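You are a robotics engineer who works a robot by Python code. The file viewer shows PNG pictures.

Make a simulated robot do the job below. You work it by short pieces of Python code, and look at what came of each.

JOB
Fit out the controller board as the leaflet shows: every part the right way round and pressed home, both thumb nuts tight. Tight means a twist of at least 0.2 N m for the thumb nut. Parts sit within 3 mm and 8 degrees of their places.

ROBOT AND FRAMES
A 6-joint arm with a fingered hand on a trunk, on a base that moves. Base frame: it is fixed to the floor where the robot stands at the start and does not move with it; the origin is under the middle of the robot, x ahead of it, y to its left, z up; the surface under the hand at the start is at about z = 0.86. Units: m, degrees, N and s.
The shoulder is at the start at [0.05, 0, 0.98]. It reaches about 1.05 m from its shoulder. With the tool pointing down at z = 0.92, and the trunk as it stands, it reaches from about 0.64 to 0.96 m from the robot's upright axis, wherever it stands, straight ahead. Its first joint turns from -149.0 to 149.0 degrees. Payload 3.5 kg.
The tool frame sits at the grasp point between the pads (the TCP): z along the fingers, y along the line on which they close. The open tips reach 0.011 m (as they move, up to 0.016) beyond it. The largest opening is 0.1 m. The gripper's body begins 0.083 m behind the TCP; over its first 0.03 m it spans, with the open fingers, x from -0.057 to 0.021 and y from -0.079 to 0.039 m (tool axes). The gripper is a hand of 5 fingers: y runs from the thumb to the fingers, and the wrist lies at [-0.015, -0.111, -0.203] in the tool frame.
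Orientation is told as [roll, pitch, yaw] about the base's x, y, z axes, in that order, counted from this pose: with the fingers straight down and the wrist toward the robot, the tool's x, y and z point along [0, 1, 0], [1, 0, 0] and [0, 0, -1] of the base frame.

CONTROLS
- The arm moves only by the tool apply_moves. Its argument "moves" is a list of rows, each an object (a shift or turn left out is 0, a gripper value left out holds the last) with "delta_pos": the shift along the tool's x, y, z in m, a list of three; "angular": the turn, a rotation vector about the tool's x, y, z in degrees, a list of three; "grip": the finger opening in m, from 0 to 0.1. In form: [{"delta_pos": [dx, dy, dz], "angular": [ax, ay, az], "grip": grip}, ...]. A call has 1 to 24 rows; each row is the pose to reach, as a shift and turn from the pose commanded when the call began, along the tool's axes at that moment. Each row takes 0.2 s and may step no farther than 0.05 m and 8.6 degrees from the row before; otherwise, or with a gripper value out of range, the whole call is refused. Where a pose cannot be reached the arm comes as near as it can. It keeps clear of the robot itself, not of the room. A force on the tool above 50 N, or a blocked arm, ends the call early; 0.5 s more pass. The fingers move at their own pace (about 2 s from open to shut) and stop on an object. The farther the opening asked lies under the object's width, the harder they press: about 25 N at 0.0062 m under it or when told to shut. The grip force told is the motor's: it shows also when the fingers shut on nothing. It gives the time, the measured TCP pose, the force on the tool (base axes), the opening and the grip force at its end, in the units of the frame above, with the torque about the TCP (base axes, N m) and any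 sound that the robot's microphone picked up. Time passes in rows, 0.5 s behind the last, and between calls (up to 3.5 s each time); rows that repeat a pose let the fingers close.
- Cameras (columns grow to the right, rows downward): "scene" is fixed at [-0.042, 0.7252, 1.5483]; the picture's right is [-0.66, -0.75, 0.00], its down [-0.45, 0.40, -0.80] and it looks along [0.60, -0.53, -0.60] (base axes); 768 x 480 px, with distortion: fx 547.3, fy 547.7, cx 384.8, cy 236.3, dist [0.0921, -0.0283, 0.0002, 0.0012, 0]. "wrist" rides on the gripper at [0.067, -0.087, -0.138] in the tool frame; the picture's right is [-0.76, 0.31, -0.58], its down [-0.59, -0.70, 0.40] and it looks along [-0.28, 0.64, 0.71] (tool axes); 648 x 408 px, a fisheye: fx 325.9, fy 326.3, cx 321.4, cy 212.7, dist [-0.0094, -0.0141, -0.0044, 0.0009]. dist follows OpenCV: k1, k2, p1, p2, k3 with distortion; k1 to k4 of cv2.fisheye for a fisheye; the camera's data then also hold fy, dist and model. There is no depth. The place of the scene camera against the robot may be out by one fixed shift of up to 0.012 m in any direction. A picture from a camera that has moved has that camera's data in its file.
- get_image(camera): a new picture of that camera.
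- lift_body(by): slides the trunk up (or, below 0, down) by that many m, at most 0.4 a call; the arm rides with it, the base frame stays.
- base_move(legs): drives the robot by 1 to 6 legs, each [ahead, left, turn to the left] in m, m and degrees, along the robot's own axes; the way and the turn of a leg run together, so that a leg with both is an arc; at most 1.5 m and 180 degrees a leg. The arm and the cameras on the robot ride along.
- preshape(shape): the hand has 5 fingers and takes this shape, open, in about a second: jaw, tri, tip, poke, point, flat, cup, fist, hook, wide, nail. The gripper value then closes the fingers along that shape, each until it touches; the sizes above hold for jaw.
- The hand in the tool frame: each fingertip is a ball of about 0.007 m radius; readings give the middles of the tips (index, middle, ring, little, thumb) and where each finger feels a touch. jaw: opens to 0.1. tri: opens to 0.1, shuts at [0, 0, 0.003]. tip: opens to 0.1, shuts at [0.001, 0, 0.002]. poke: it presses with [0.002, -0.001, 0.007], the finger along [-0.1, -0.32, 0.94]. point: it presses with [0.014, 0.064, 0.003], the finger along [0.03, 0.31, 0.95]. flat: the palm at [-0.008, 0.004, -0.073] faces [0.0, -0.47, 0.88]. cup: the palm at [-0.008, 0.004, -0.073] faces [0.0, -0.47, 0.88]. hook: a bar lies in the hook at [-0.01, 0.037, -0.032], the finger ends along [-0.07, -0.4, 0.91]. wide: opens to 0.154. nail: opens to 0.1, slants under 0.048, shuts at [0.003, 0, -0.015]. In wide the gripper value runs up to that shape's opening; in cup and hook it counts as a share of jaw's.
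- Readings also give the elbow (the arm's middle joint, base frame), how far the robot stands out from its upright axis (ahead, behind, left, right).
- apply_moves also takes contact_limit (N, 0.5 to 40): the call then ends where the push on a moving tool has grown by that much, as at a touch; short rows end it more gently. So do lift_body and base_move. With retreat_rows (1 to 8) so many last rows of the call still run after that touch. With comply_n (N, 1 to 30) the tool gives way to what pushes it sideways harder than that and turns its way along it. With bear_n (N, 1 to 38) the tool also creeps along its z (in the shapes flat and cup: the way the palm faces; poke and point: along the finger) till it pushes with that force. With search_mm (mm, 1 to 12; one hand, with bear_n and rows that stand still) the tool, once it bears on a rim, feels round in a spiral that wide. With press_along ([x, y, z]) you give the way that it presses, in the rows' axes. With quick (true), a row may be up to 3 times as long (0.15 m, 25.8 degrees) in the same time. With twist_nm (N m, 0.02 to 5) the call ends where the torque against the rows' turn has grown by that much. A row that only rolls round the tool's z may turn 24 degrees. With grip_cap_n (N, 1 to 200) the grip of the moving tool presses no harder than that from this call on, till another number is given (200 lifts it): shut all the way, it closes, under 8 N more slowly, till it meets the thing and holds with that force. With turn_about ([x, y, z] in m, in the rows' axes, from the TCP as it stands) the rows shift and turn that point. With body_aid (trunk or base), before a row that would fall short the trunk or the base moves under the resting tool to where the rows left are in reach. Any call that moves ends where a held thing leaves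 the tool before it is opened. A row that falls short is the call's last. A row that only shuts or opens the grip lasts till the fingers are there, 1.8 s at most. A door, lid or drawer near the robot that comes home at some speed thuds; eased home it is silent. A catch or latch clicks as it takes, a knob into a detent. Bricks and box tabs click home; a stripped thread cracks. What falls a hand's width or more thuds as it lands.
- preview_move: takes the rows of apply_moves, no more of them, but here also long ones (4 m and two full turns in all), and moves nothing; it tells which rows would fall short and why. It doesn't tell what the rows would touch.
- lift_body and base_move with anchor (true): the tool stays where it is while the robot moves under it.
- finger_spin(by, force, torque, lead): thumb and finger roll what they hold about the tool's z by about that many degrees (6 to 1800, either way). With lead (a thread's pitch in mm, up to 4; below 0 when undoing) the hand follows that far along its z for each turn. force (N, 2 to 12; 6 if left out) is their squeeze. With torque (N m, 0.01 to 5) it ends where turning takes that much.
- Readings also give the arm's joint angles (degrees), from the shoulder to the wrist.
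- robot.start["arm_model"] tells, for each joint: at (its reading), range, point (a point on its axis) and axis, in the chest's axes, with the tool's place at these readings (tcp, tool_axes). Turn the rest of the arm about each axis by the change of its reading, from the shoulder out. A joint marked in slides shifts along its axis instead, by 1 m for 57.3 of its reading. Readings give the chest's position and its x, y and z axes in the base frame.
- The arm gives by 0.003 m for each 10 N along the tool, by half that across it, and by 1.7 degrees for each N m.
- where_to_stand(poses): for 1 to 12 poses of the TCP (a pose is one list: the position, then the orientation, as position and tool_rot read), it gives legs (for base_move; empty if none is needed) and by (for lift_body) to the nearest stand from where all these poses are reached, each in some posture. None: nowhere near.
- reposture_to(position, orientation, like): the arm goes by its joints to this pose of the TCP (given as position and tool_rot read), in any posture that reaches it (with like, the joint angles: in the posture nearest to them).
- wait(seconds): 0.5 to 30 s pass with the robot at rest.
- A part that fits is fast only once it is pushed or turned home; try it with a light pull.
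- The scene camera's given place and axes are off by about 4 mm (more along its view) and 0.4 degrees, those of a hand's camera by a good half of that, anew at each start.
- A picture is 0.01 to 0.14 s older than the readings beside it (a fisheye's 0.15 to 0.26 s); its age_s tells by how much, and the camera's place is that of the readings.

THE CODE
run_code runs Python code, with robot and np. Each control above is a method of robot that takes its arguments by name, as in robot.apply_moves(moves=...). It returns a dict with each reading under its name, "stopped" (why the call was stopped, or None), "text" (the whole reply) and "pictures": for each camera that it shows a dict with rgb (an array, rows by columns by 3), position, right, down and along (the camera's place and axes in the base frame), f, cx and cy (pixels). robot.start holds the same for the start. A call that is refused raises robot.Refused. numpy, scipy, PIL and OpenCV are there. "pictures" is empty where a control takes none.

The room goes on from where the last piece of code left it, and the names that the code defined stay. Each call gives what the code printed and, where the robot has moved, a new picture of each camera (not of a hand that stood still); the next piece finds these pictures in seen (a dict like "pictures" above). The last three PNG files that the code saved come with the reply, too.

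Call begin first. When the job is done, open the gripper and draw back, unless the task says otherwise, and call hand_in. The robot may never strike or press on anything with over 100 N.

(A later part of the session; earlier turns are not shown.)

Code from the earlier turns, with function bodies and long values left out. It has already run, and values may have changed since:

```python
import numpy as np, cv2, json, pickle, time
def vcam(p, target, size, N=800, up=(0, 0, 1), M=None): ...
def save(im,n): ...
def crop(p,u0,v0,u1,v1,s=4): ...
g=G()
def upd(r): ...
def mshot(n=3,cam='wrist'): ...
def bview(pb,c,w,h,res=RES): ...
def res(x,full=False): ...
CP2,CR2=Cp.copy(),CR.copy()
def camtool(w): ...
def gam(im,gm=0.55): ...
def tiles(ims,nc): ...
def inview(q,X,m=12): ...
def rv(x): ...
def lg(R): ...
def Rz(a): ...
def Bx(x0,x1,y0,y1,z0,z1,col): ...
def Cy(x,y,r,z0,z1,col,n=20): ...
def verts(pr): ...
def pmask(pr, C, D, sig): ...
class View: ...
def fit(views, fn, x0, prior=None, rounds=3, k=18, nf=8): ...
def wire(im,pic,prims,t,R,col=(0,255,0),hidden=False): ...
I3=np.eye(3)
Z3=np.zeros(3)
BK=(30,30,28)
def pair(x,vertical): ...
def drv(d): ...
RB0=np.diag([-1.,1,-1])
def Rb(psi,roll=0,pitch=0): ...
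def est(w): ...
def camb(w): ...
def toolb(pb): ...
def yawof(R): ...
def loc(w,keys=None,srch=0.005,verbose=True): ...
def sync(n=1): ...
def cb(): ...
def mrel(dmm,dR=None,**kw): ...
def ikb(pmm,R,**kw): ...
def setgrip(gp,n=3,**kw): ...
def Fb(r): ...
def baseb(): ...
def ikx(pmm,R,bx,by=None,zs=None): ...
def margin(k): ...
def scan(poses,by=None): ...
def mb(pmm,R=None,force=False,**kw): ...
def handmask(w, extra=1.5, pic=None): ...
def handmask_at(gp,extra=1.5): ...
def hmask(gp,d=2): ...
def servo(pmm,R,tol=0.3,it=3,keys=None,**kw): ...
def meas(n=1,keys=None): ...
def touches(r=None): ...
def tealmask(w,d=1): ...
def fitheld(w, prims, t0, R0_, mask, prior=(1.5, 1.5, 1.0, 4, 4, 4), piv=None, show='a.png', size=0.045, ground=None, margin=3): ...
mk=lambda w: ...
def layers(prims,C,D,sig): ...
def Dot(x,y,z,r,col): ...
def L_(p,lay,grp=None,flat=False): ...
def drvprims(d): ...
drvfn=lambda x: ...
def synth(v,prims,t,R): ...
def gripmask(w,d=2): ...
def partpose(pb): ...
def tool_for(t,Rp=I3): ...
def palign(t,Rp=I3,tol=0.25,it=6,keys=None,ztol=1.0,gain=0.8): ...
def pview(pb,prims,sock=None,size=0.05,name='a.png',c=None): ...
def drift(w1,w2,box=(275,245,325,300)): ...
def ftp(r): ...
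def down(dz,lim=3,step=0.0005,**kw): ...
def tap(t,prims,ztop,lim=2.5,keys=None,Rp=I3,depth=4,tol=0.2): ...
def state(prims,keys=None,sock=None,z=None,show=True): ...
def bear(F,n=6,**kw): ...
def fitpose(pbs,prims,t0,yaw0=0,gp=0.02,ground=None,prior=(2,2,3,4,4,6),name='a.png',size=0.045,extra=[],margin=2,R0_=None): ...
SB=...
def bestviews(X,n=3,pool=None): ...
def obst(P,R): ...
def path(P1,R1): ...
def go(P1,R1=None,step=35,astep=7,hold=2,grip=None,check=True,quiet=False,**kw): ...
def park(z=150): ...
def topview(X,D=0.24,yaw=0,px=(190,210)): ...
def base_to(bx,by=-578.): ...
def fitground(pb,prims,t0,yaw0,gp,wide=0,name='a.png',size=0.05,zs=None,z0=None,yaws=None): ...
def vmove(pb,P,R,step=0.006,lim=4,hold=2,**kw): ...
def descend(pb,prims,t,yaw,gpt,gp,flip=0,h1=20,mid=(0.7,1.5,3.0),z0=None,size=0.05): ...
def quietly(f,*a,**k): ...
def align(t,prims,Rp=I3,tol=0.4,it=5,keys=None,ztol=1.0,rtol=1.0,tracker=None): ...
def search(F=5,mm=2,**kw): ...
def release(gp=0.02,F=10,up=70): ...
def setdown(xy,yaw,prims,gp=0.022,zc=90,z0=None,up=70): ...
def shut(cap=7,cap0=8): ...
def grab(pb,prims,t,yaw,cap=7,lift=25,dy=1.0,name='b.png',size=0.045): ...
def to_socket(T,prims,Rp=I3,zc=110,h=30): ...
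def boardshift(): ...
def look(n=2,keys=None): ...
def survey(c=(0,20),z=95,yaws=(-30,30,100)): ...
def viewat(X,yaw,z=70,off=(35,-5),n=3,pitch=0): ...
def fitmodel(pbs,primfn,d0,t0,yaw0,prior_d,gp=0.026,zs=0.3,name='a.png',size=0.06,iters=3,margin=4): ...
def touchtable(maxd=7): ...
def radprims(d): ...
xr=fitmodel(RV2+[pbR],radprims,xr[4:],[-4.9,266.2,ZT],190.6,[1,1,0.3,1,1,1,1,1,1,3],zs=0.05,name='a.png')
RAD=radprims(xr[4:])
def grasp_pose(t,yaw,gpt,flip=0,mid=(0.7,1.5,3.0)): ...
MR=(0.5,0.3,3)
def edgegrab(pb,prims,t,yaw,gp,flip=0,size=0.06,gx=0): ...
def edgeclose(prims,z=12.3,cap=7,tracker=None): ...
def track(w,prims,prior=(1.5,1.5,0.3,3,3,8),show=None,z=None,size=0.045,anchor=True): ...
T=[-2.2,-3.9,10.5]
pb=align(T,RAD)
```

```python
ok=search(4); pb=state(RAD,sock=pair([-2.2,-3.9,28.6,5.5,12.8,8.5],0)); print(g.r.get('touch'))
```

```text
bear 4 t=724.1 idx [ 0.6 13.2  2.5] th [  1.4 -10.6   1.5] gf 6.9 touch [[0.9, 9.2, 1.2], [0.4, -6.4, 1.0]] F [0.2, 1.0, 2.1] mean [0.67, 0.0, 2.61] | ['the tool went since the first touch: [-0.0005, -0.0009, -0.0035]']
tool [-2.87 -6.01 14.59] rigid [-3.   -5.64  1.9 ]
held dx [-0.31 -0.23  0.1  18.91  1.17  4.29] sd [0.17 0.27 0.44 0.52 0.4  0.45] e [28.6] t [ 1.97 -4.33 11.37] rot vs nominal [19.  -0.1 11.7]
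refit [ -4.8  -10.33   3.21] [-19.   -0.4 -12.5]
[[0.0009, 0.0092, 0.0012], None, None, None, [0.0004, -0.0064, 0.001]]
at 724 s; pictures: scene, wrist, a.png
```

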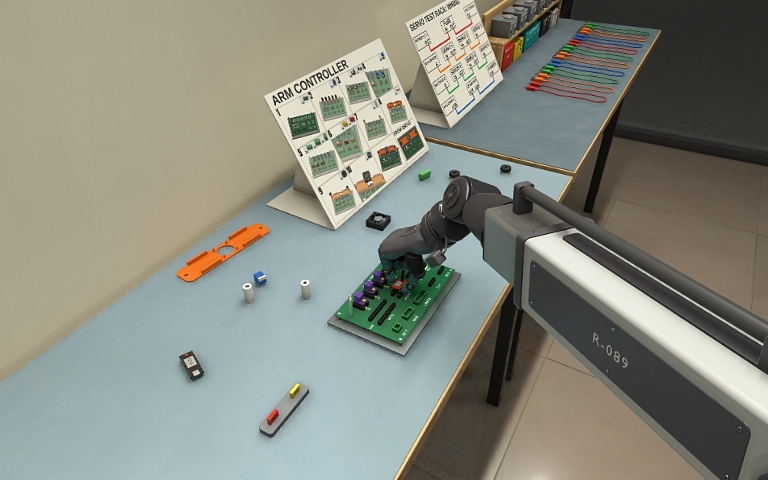

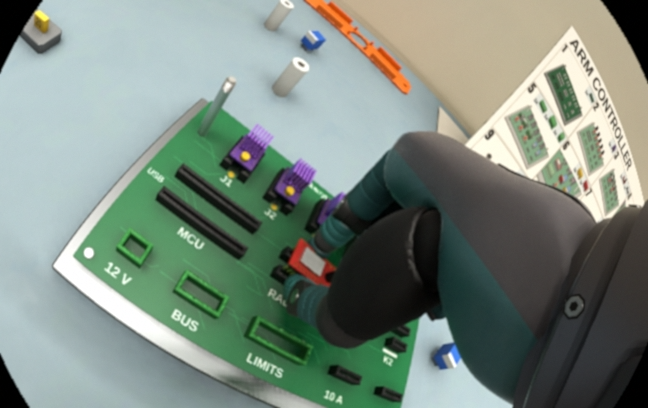

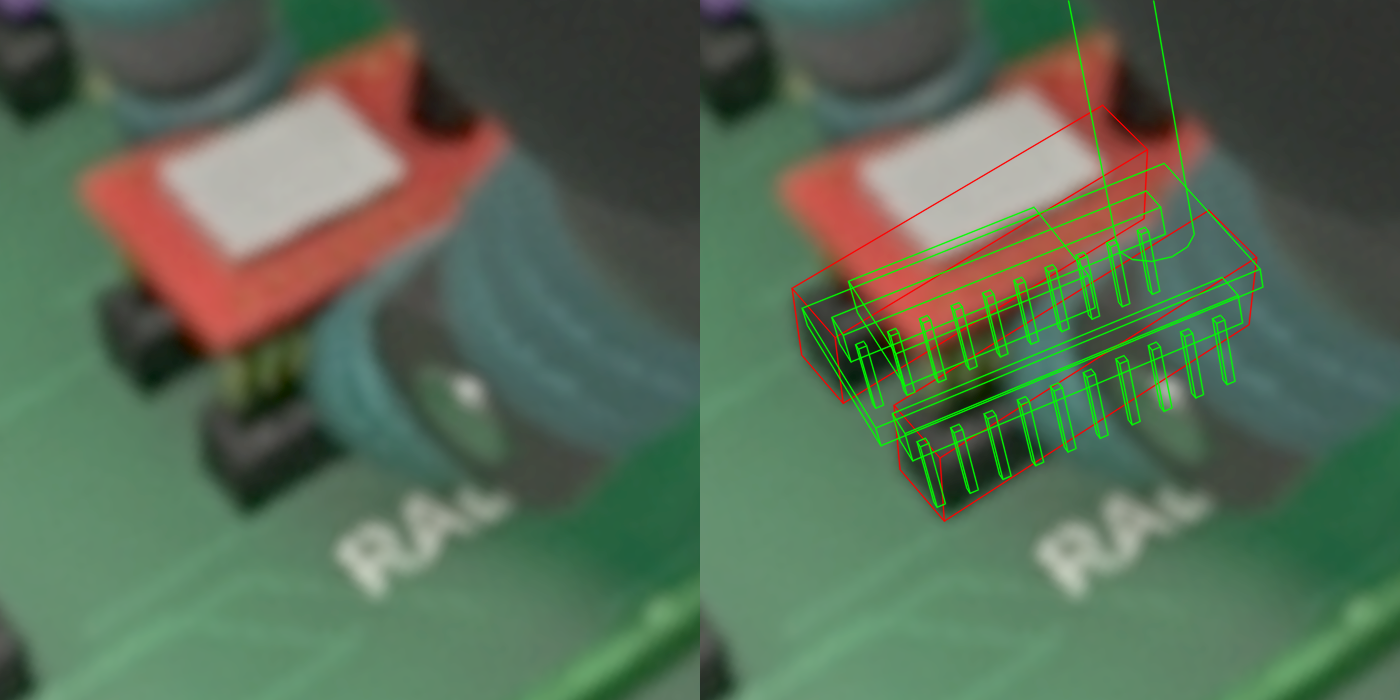

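```python
pb=look(4); g.rollsd=None
g.tH=np.array([0.5,1.4,6.5]); g.RH=RB0.copy()
track(pb,RAD,z=6.5,prior=(2,2,1.0,5,5,8),show='b.png',size=0.055); tp,Rq=partpose(pb); print(tp,lg(Rq))
pview(pb,RAD,pair([-2.2,-3.9,28.6,5.5,12.8,8.5],0),size=0.06)
s=mshot(4,'scene'); save(gam(crop(s,370,255,430,305,12),0.7),'c.png')
```

```text
held dx [-0.17  0.39 -0.4  -0.32  6.91 -3.76] sd [0.21 0.29 0.41 0.39 0.44 0.3 ] e [12.2] t [-0.63  3.39  6.28] rot vs nominal [-0.1  6.9  0.2]
[-2.1478 -2.6369  8.3082] [ 0.0831  6.4496 -0.9015]
at 724 s; pictures: b.png, a.png, c.png
```

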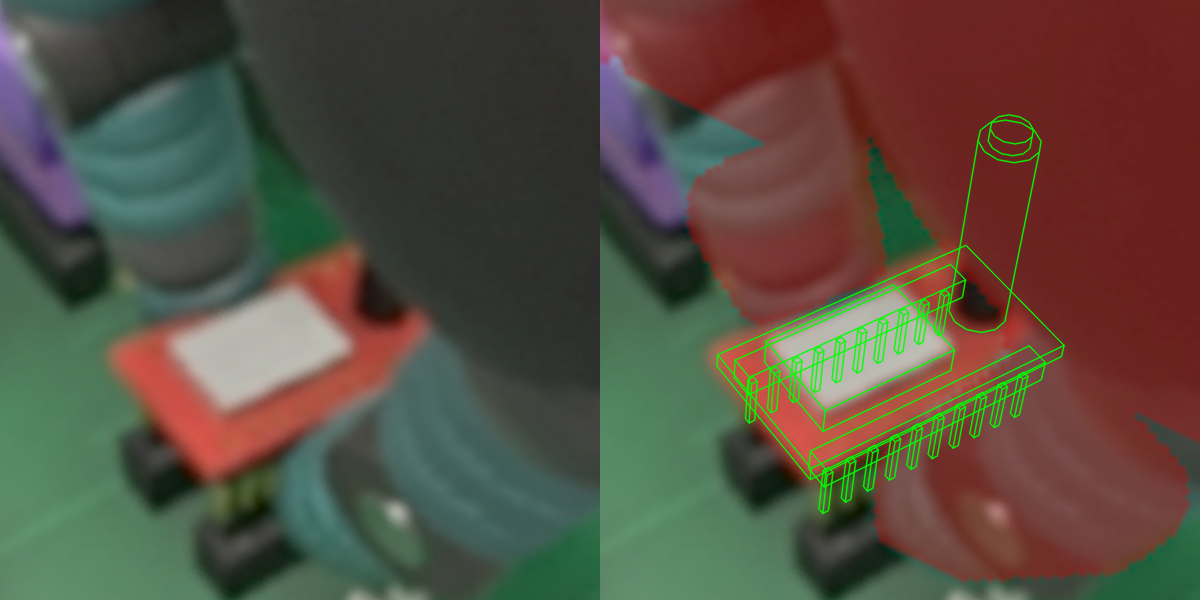

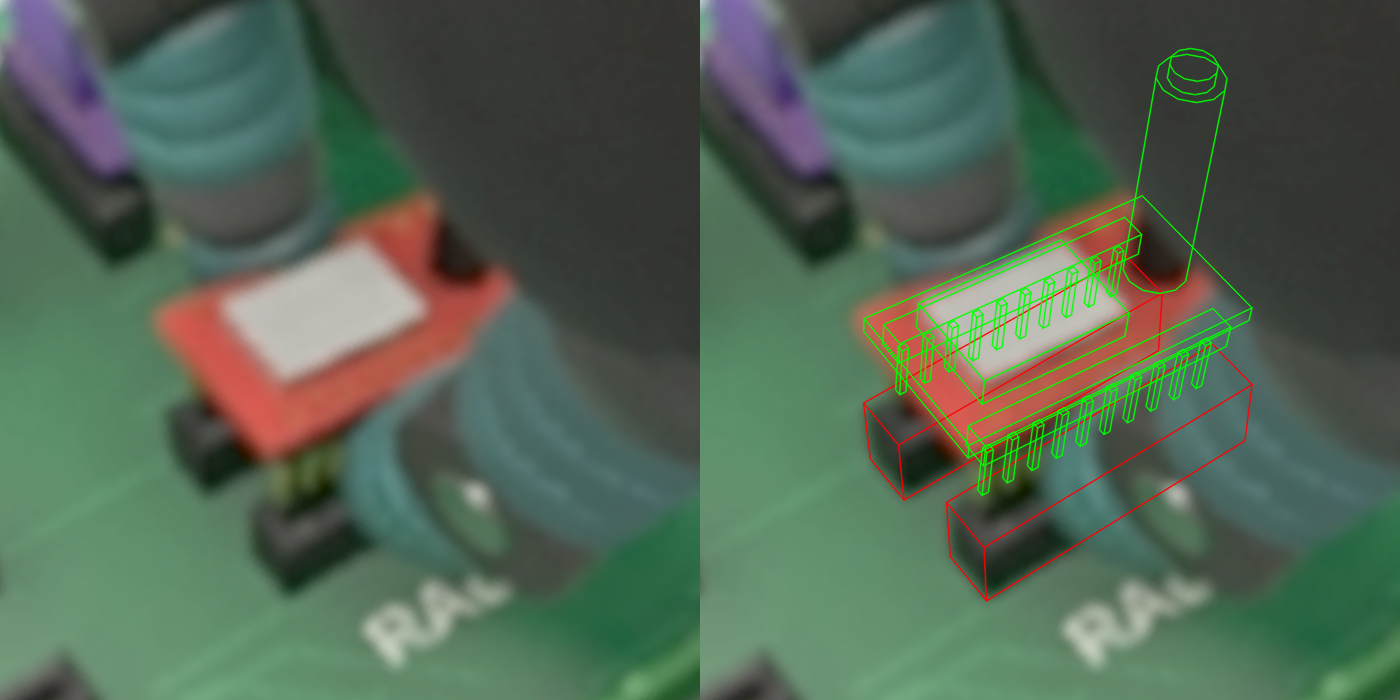

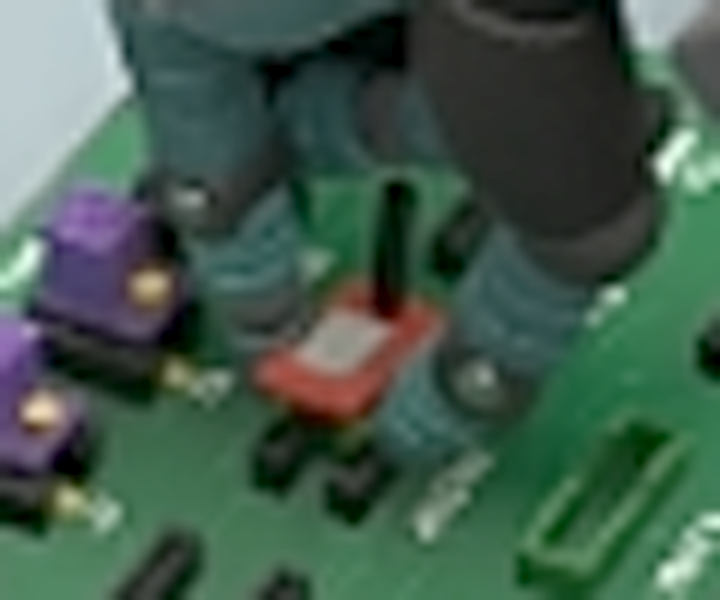

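```python
sq=dict(SB); sq['rgb']=s['rgb']
def colmask(im):
    f=im.astype(float); R_,G_,B_=f[...,0],f[...,1],f[...,2]
    return (G_>R_*1.25+3)&(B_>R_*1.25+2)&(B_>G_*0.8)&(G_<130)
sm=colmask(sq['rgb'])
def jointfit(pb,sq,prims,t0,R0_,mask,smask,prior=(2,2,2,6,8,6),extra=[],size=0.06):
    fn=lambda x:(prims,(np.array(t0)+x[:3])*1e-3,rv(x[3:])@R0_); x=np.zeros(6)
    for k in range(2):
        vs=[View(pb,*fn(x),margin=2,mask=mask),View(sq,*fn(x),margin=1,mask=smask,sig=0.6)]
        x,sd,e=fit(vs,fn,np.zeros(6),prior=prior)
    _,t,R=fn(x); print((t*1e3).round(2),lg(R).round(1),sd.round(2),e)
    V=[vcam(q,t+[0,0,0.008],size,600) for q in (pb,sq)]
    save(np.hstack([wire(gam(v['rgb'],0.65),v,prims,t,R) for v in V]),'a.png'); return t*1e3,R
RADT=[p for p in RAD if p['grp'] not in ('pin',)]
tj,Rj=jointfit(pb,sq,RADT,tp,Rq,gripmask(pb),sm)
v=vcam(pb,[-0.012,-0.006,0.011],0.03,900); im=gam(v['rgb'],0.5)
wire(im,v,[Bx(-14.9,10.5,-3.9+sy*6.4-1.1,-3.9+sy*6.4+1.1,8.49,8.5,BK) for sy in (-1,1)],Z3,I3,(255,0,0)); save(im,'b.png')
```

```text
[-3.09 -4.18 10.32] [-1.   6.7 -0.6] [0.21 0.27 0.35 0.41 0.4  0.31] [np.float64(11.332317347598483), np.float64(14.949158269768583)]
at 724 s; pictures: a.png, b.png
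```

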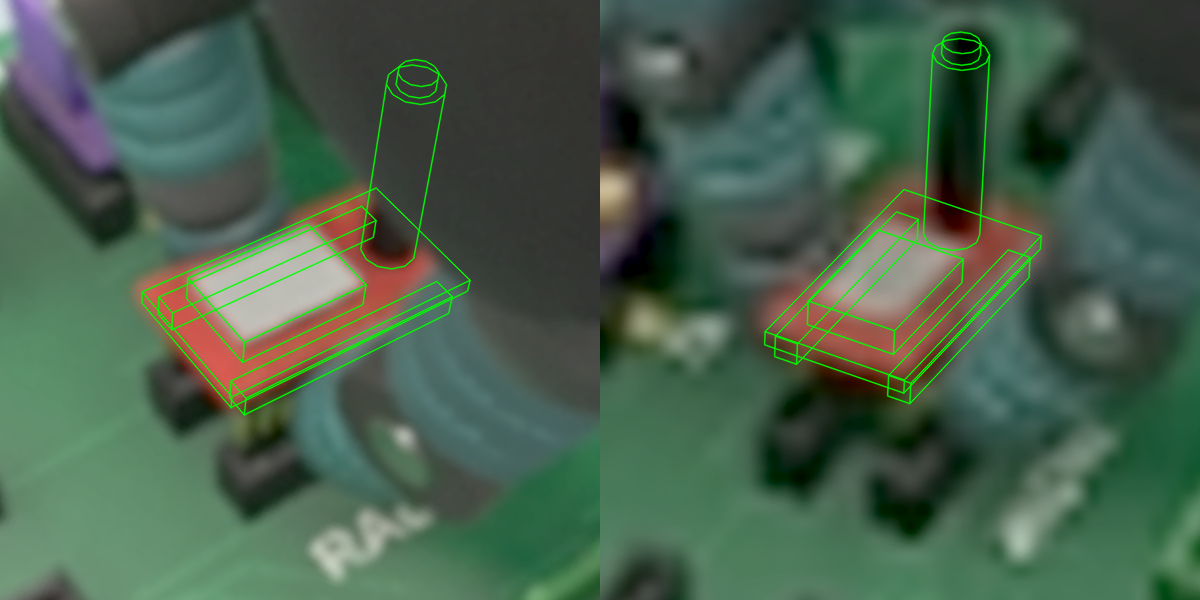

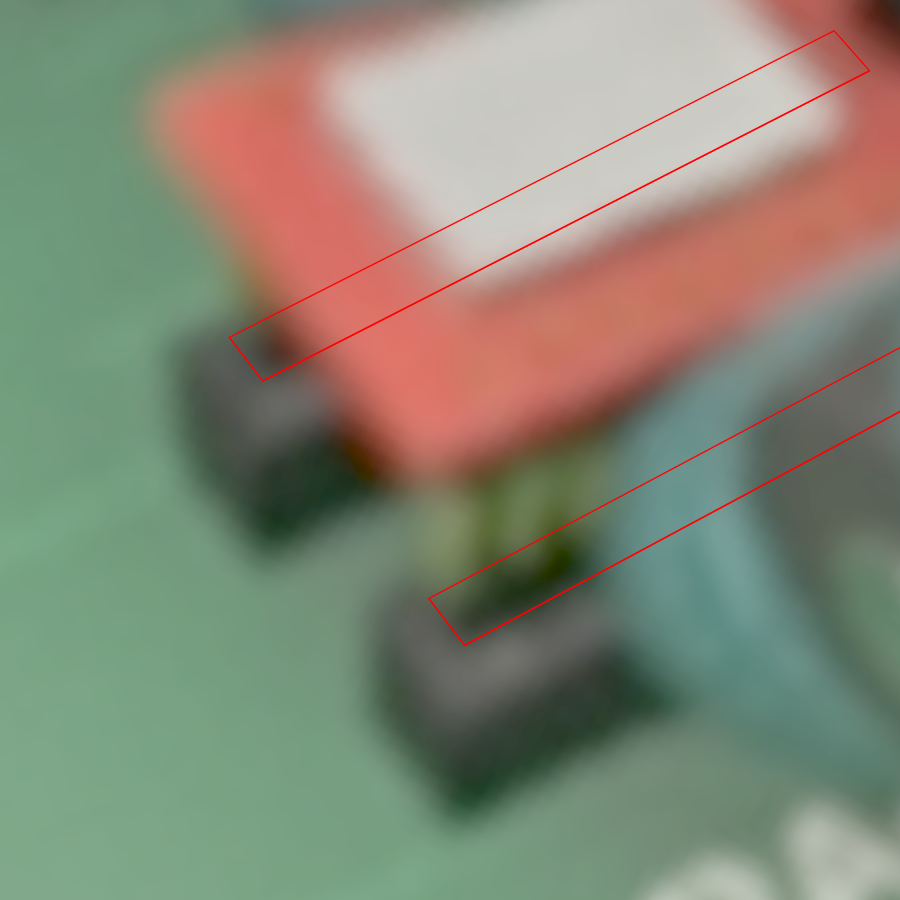

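```python
r=mrel([0.5,0,0.3],hold=2,quiet=True); print(ftp(r))
r=setgrip(0.024,4); print(ftp(r),[l for l in r['text'].split('\n') if 'heard' in l])
r=mrel([0,0,25],step=0.004,contact_limit=3,quiet=True); r=mrel([0,0,45],step=0.015,quiet=True); sync(2)
A=survey((-2,-4),z=85,yaws=(-70,0,60))
t,R=fitpose(A,RADT,[-2.2,-3.9,6.5],size=0.06,gp=0.026,prior=(2,2,3,6,6,6))
```

```text
t=724.7 idx [ 1.1 10.9  3.4] th [  0.7 -11.2   2.8] gf 6.7 touch [[1.2, 7.4, 1.7], [1.0, -7.5, 1.0]] F [0.4, 0.1, 1.5]
t=726.7 idx [-0.1 19.5  4. ] th [ -0.1 -19.4   3.3] gf 0.1 touch None F [-0.4, 0.1, -0.5] []
pose [-2.6  -4.25  6.4 ] tilt [-1.5  1. ] yaw -1.0 sd [0.09 0.06 0.12 0.23 0.25 0.21] [68.3 65.2 71.2]
at 738 s; pictures: scene, wrist, a.png
```

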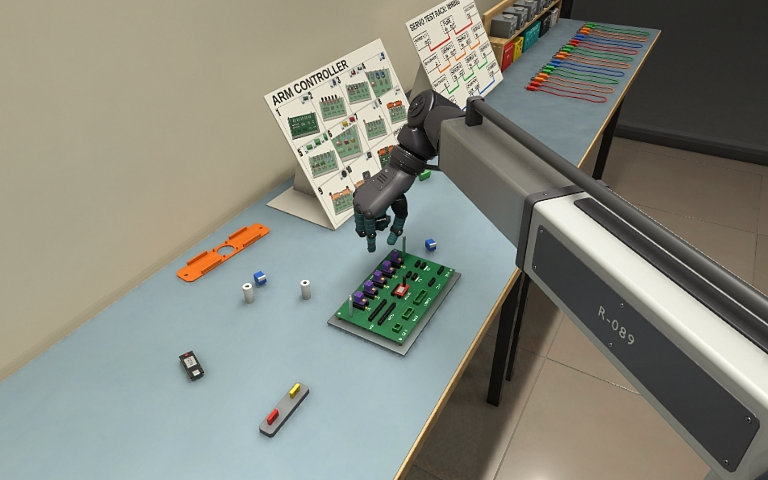

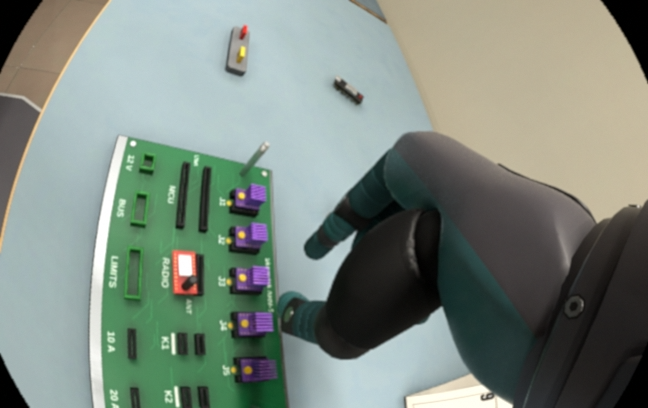

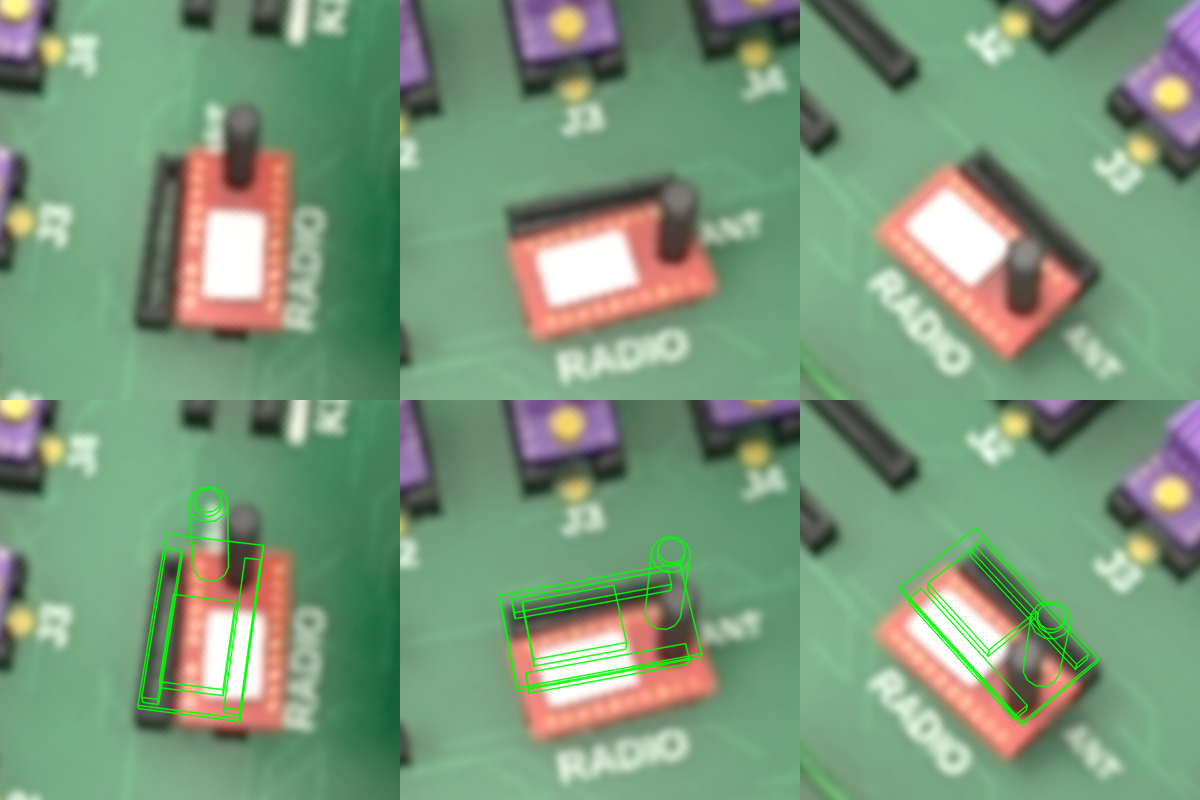

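```python
t,R=fitpose(A,RADT,[-2.0,-9,1.0],yaw0=3,size=0.06,gp=0.026,prior=(3,3,3,6,6,6),margin=3)
t,R=fitpose(A,RADT,t,R0_=R,size=0.06,gp=0.026,prior=(3,3,3,6,6,6))
```

```text
pose [-1.91 -8.87  0.29] tilt [1.3 0.5] yaw 3.5 sd [0.04 0.04 0.07 0.16 0.15 0.1 ] [17.4 12.1 13.9]
pose [-1.88 -8.89  0.23] tilt [-0.1 -0.1] yaw 3.5 sd [0.02 0.04 0.07 0.16 0.03 0.09] [16.4 11.3 12.6]
at 738 s; pictures: a.png
```

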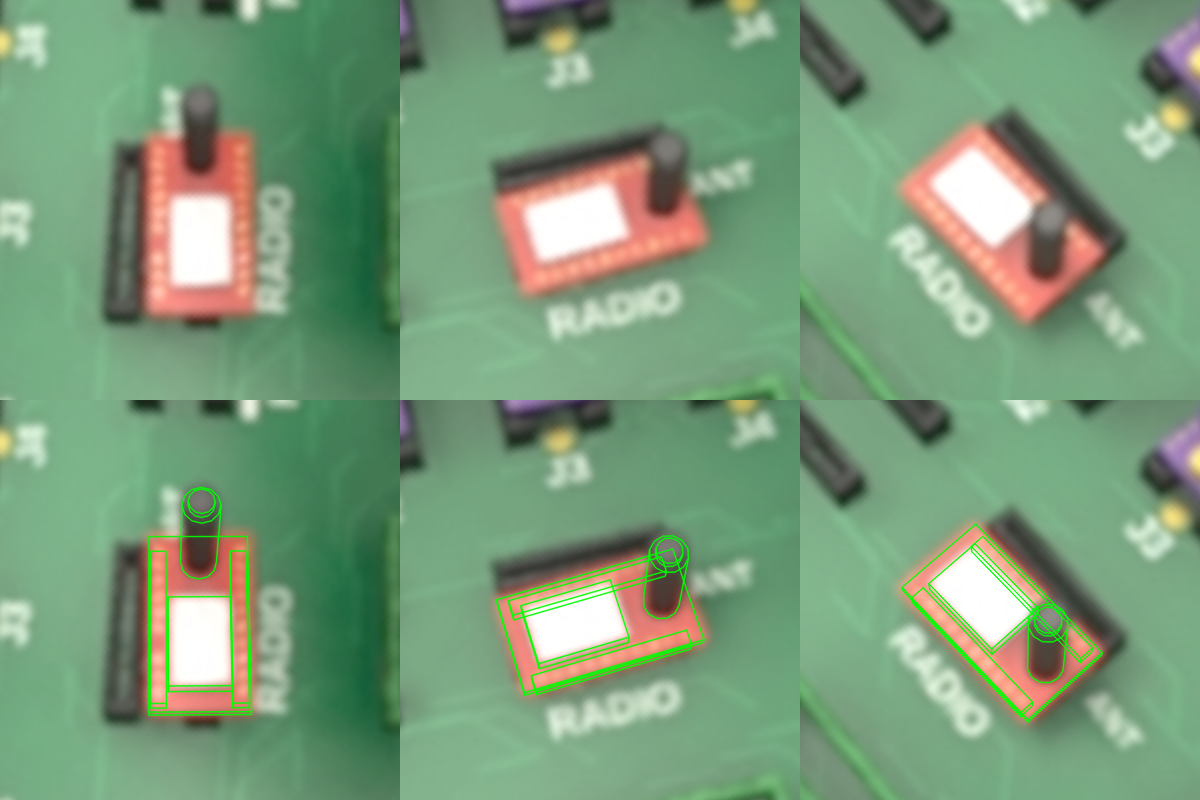

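```python
_radprims2=radprims
def radprims(d):
    P=_radprims2(d[:10]); zp=d[2]
    for s in (-1,1):
        for k in range(10): P.append(L_(Dot((k-4.5)*d[10],s*d[11],zp+0.3,0.7,(230,170,110)),2.5,'pad'))
    return P
tR,RR=t.copy(),R.copy()
socks=[L_(p,-1,'sock') for p in pair([-2.2,-3.9,28.3,5.4,12.8,8.2],0)]
def fnj(x):
    Rp=Rz(x[3]); pr=[p for p in radprims(x[4:]) if p['grp'] not in ('pin','hd')]
    ex=[]
    for p in socks:
        q=dict(p); q['poly']=((np.c_[p['poly'],np.zeros(4)]-x[:3]*1e-3)@Rp)[:,:2]; q['z0']=p['z0']-x[2]*1e-3; q['z1']=p['z1']-x[2]*1e-3; ex.append(q)
    return ex+pr,x[:3]*1e-3,Rp
x0=np.r_[tR,3.5,xr[4:],2.54,6.4]
vs=[View(q,*fnj(x0),margin=2,mask=hmask(0.026,3)) for q in A]
x,sd,e=fit(vs,fnj,x0,prior=[2,2,2,3,1,1,0.02,1,1,1,1,1,1,2,0.2,0.5],rounds=2,nf=5); print(x.round(2),sd.round(2),e)
xr2=x.copy()
save(tiles([gam(vcam(q,tR*1e-3+[0,0,0.012],0.05,450)['rgb'],0.8) for q in A]+[gam(vcam(synth(v,*fnj(x)),tR*1e-3+[0,0,0.012],0.05,450)['rgb'],0.8) for v in vs],3),'a.png')
for f in (90,-90):
    P,R=grasp_pose(tR,3.5,[0,4.7,9],f,mid=MR); print(f,ikb(P,R))
```

```text
[ -1.89  -9.24   0.41   3.5   29.94  16.52   9.42 -11.25   3.27   9.34   2.84  10.35   2.8   33.62   2.6    6.42] [0.03 0.02 0.08 0.08 0.08 0.07 0.02 0.05 0.05 0.05 0.11 0.04 0.03 0.23 0.02 0.04] [np.float64(11.354869677978291), np.float64(9.366254557706043), np.float64(10.224407587886361)]
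90 {'yaw': -38.9, 'el': -8.0, 'L': 0.712, 'bend': 106.4, 'ok': True}
-90 {'yaw': -24.6, 'el': -10.1, 'L': 0.563, 'bend': 65.5, 'ok': True}
at 738 s; pictures: a.png
```

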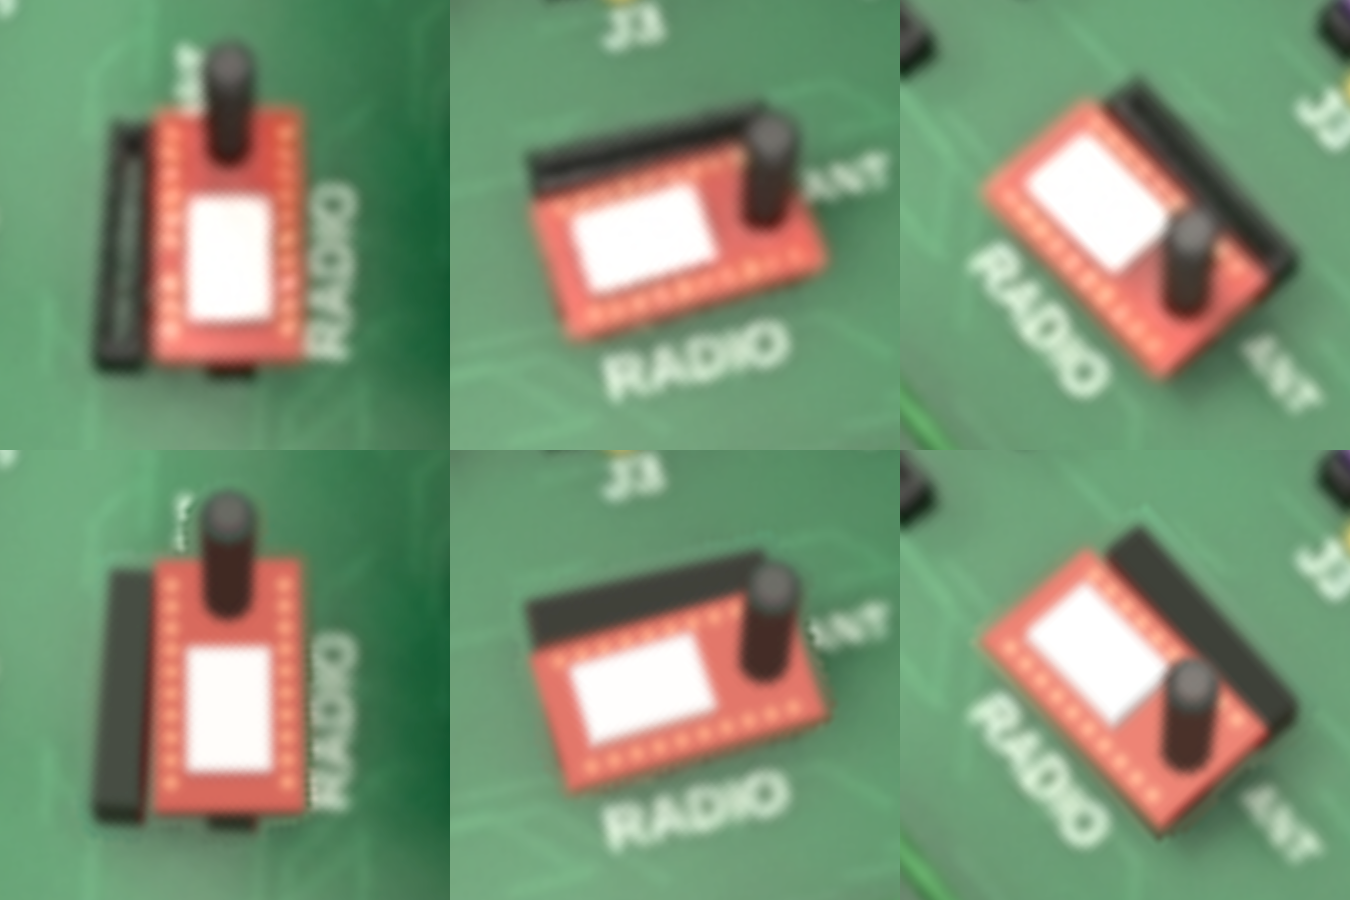

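```python
dR=xr2[4:].copy(); dR[[0,1,10]]=[29.8,16.2,2.56]; RAD=radprims(dR); RADT=[p for p in RAD if p['grp']!='pin']
tR=xr2[:3].copy(); yR=3.5
g.pitch=1.0
P,R=grasp_pose(tR,yR,[0,4.9,8.7],-90,mid=(0.2,0.3,3)); print(P)
r=go([0,0,100],Rb(0),grip=0.038,hold=0); r=go(P+[0,0,75],R); r=go(P+[0,0,40],R,step=15)
pb=look(2); print(pb['ok']); vmove(pb,P+[0,0,14],R); pb=look(2); print(pb['ok'],toolb(pb)[0]*1e3-P)
r=vmove(pb,P+[0,0,2.5],R,step=0.003,lim=3); pb=look(3); print(pb['ok'],toolb(pb)[0]*1e3-P,ftp(r))
v=vcam(pb,tR*1e-3+[0,0,0.01],0.07,700); save(np.hstack([gam(v['rgb'],0.7),wire(gam(v['rgb'],0.7),v,RADT,tR*1e-3,Rz(yR))]),'a.png')
```

```text
[-2.4271 -4.5601 12.1133]
at [-1.  -0.9 99.6] yaw 0.2 F [-0.1, 0.7, 0.3] gf 0.0
at [-3.4 -4.4 86. ] yaw -86.5 F [-1.2, 0.2, 0.5] gf 0.1
at [-2.8 -3.4 50.9] yaw -86.4 F [-0.5, 0.7, 0.2] gf 0.1
True
True [ 0.1005  0.7819 14.0019]
True [-0.1969 -1.2668  2.7717] t=747.3 idx [-0.2 26.1  4.1] th [  0.3 -27.8   3. ] gf 0.1 touch None F [-0.2, -0.1, 0.0]
at 747 s; pictures: scene, wrist, a.png
```

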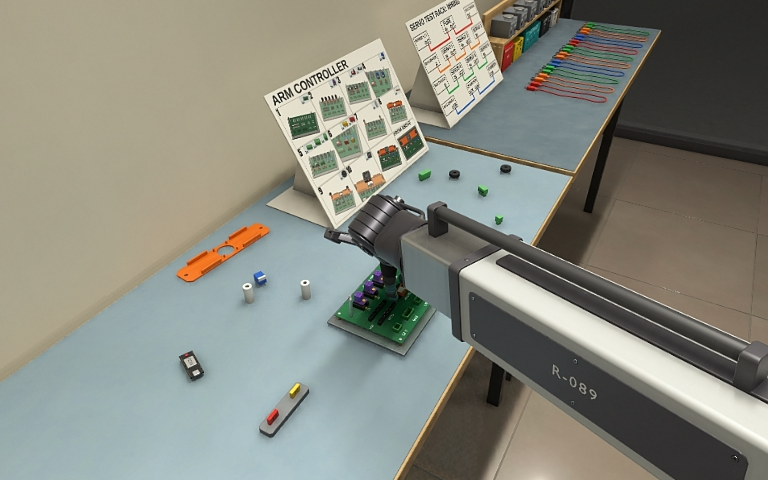

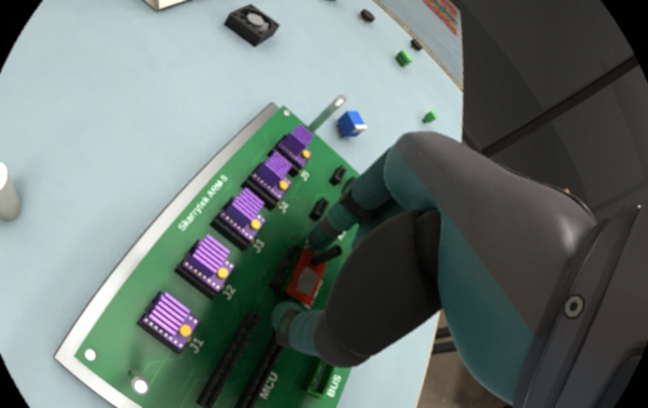

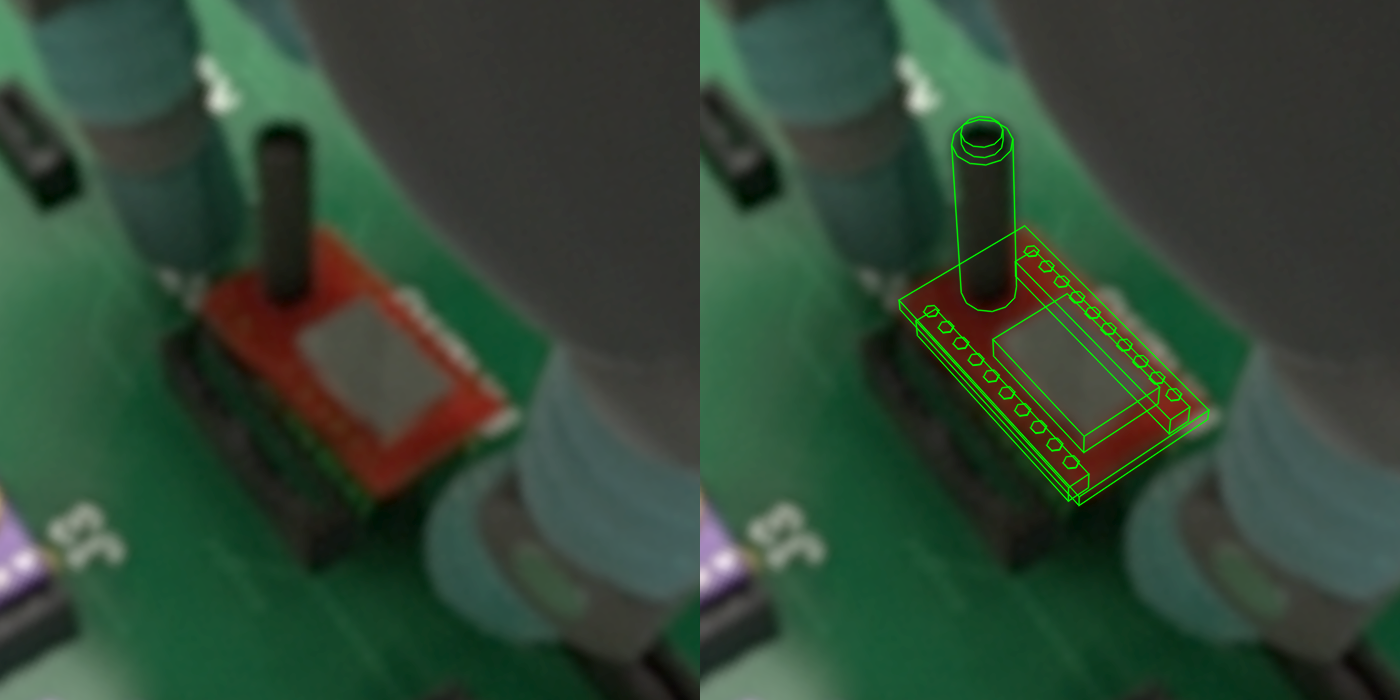

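```python
r=mrel([0.2,1.0,0],hold=3,quiet=True)
r=bear(3,9); pb=look(2); p,Rt=toolb(pb); print(p*1e3-P)
g.tH=Rt.T@(tR-p*1e3); g.RH=Rt.T@Rz(yR); print(g.tH); g.zH=g.tH[2]
r=upd(robot.apply_moves(moves=[dict(grip=0.0)]*6,grip_cap_n=8,bear_n=3)); print(ftp(r)); sync(1)
r=upd(robot.wait(seconds=1)); print(ftp(r)); assert r['grasp_force']>5
r=mrel([0,0,4],step=0.001,hold=1,quiet=True,grip_cap_n=7); print(ftp(r),r['stopped'])
r=upd(robot.wait(seconds=1)); print(ftp(r)); pb=look(3)
g.rollsd=None; track(pb,RAD,z=g.zH,show='b.png',size=0.06); print(partpose(pb)[0],lg(partpose(pb)[1]))
```

```text
bear 3 t=750.2 idx [-0.2 26.1  4.1] th [  0.7 -25.9   3.2] gf 0.0 touch [None, [-0.2, -31.2, 6.7]] F [0.1, -1.1, 2.0] mean [0.66, -0.84, 1.47] | []
[ 0.39   0.237 -1.213]
[-4.8907  0.0331 10.5032]
t=751.9 idx [ 0.3 17.9  3.6] th [  1.5 -20.2   2.3] gf 8.1 touch [[1.7, 14.0, 2.2], [1.9, -16.9, 5.3]] F [0.0, -2.9, 2.5]
t=752.9 idx [ 0.9 18.4  3.9] th [  1.5 -20.2   2.3] gf 8.1 touch [[0.5, 14.9, 1.5], [1.6, -17.0, 4.4]] F [0.0, -2.5, 1.8]
t=754.5 idx [-0.1 17.9  4.5] th [  1.5 -20.2   2.3] gf 6.6 touch [[0.9, 13.9, 1.2], [0.5, -15.7, 1.7]] F [-1.1, -0.4, 0.4] None
t=755.5 idx [-0.1 17.9  4.5] th [  1.5 -20.2   2.3] gf 6.8 touch [[1.8, 14.3, 1.5], [0.8, -14.7, 1.8]] F [-0.6, -1.6, 0.9]
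held dx [ 0.6   1.15 -0.05 -3.03  4.31 -1.37] sd [0.15 0.21 0.29 0.95 0.7  0.6 ] e [7.3] t [-5.26  0.26 11.12] rot vs nominal [ -6.7   0.3 -91.1]
[-1.466  -9.4938  3.0534] [ 4.3156 -2.9911  4.8082]
at 755 s; pictures: scene, wrist, b.png
```

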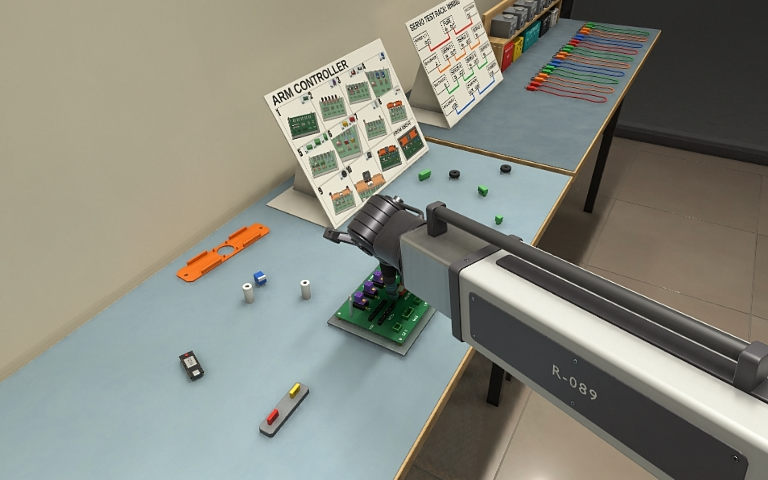

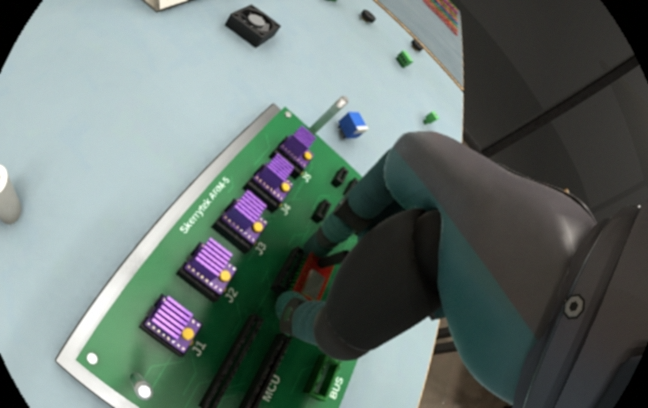

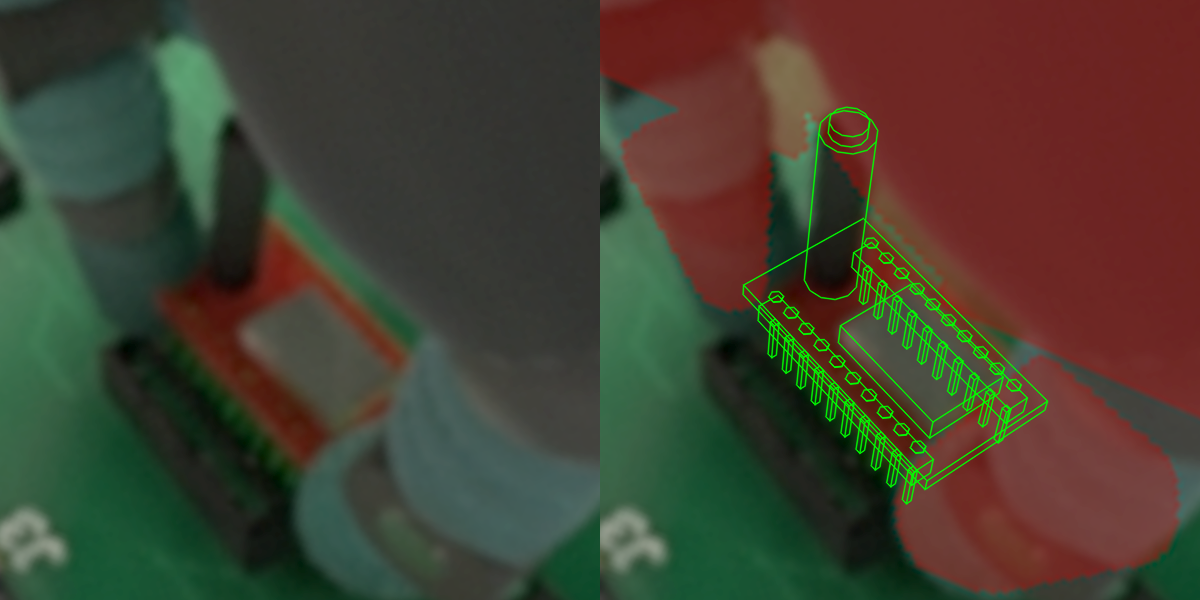

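```python
import inspect
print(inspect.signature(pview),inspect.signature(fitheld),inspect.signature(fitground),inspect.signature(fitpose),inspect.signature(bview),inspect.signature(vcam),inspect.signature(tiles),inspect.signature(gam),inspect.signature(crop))
r=upd(robot.wait(seconds=0.5)); print(ftp(r))
r=mrel([0,0,12],step=0.002,hold=2,quiet=True); print(ftp(r),r['stopped'])
pb=look(3); print(pb['ok'],toolb(pb)[0]*1e3)
track(pb,RAD,z=g.zH,show='b.png'); tp,Rq=partpose(pb); print(tp,lg(Rq))
save(gam(pb['rgb']),'a.png')
```

```text
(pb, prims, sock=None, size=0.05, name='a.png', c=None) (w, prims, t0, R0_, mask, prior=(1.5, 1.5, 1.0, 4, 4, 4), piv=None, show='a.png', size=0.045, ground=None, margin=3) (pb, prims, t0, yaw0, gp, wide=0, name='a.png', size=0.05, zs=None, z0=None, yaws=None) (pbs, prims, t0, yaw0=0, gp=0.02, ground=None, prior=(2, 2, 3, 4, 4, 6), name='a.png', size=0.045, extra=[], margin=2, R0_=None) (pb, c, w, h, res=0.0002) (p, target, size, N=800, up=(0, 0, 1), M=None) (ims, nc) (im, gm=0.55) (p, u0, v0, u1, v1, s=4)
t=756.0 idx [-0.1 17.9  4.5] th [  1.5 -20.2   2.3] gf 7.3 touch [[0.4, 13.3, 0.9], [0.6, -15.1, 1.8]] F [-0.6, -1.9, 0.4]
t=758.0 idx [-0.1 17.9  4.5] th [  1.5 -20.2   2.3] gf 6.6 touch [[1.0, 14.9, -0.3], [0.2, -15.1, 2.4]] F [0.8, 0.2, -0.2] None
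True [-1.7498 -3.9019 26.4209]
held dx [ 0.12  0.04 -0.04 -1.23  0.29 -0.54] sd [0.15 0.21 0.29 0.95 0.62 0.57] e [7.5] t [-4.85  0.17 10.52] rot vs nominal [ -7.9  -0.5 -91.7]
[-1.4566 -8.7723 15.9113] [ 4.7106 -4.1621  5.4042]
at 758 s; pictures: scene, wrist, b.png, a.png
```

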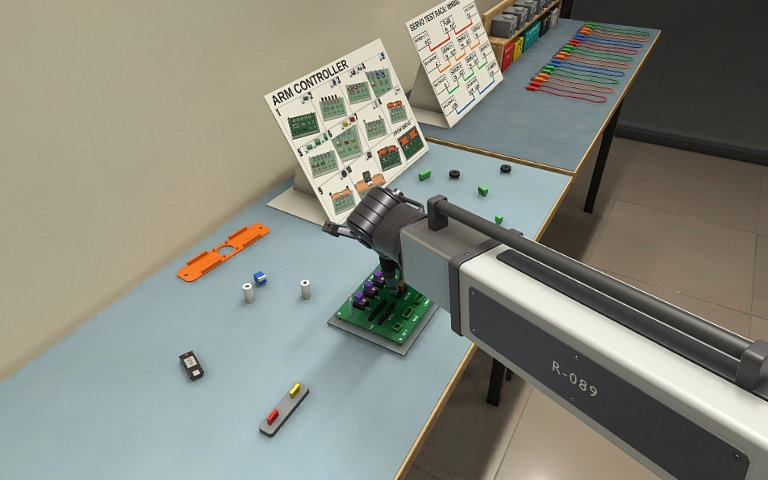

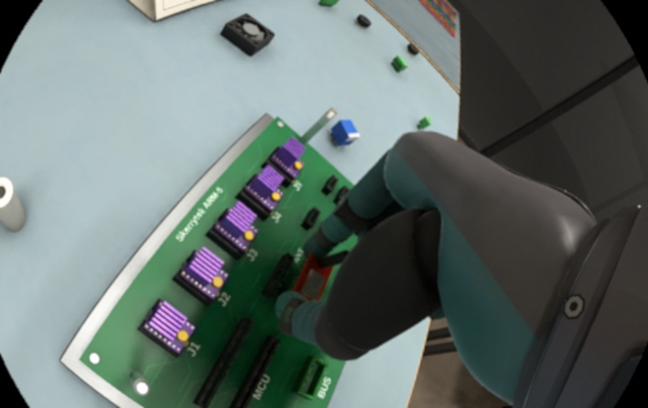

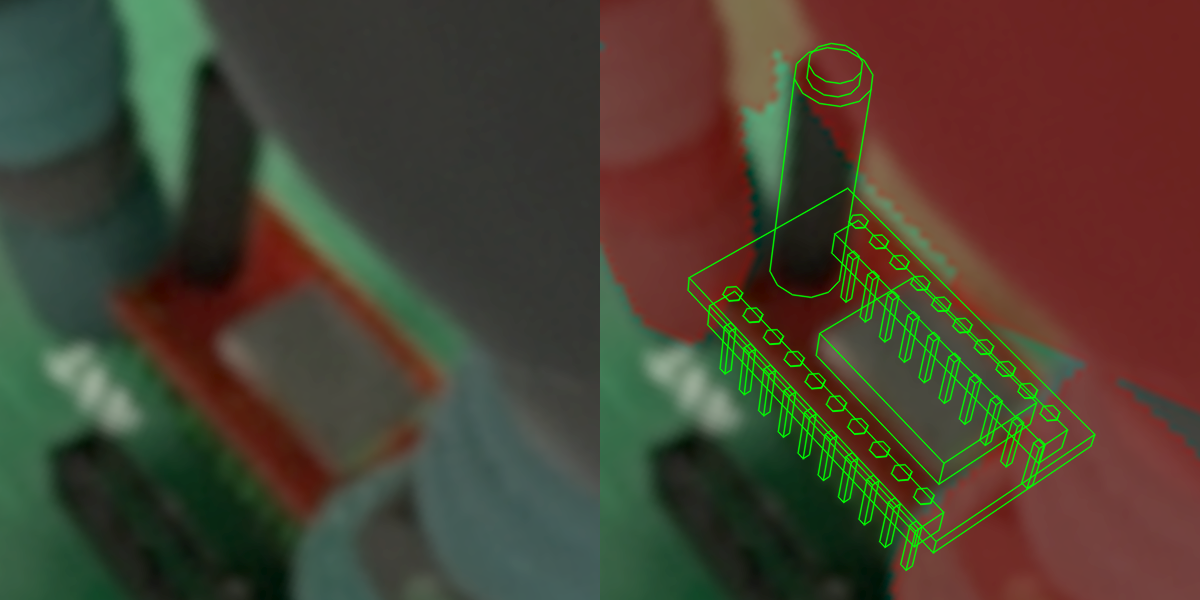

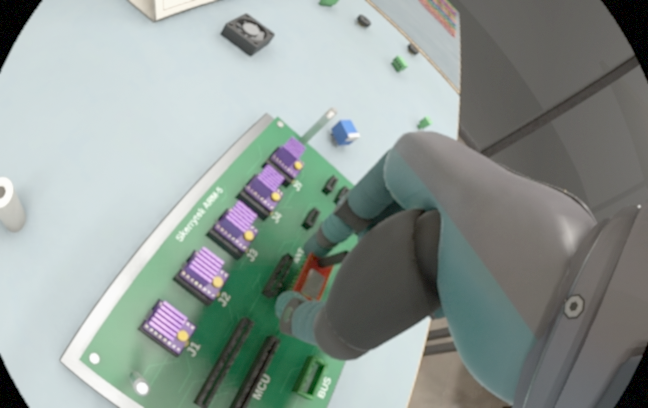

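```python
import time
P0,R0_=cb(); print(P0,yawof(R0_),baseb())
for xy in [(-180,5),(-160,-20),(-150,-60),(0,-110),(10,160)]:
    print(xy,ikb([xy[0],xy[1],20],R0_))
```

```text
[-1.2185 -4.0089 26.9001] -86.38476486546492 [-339.9355 -578.9469]
(-180, 5) {'yaw': -5.9, 'el': -9.9, 'L': 0.523, 'bend': 76.5, 'ok': True}
(-160, -20) {'yaw': -8.5, 'el': -10.3, 'L': 0.501, 'bend': 74.6, 'ok': True}
(-150, -60) {'yaw': -10.5, 'el': -11.1, 'L': 0.464, 'bend': 72.8, 'ok': False}
(0, -110) {'yaw': -30.4, 'el': -11.0, 'L': 0.47, 'bend': 61.7, 'ok': False}
(10, 160) {'yaw': -20.0, 'el': -7.2, 'L': 0.717, 'bend': 70.6, 'ok': True}
at 758 s; pictures: none, as the robot has not moved
```

```python
P0,R0_=cb()
go([P0[0],P0[1],85],R0_,hold=0,quiet=True,step=15,check=False)
go([-180,5,85],R0_,hold=0,quiet=True,step=25)
go([-180,5,5],R0_,hold=3,quiet=True,step=15); print(ftp(g.r))
pb=look(3); print(pb['ok'],toolb(pb)[0]*1e3)
track(pb,RAD,z=g.zH,show='b.png'); tp,Rq=partpose(pb); print(tp,lg(Rq))
```

```text
t=763.0 idx [-0.1 18.1  2.9] th [  1.5 -20.2   2.8] gf 7.4 touch [[0.6, 14.8, -1.1], [1.0, -13.9, 2.4]] F [-0.1, 0.2, -0.5]
True [-182.3764    5.0053    3.3301]
held dx [-0.44 -0.08 -0.    0.12  0.64 -2.36] sd [0.13 0.18 0.28 0.57 0.37 0.35] e [8.6] t [-5.09  1.4  10.56] rot vs nominal [ -8.3   0.  -90. ]
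[-180.8393   -0.0384   -7.2342] [ 5.1948 -4.1147  3.7046]
at 763 s; pictures: scene, wrist, b.png
```

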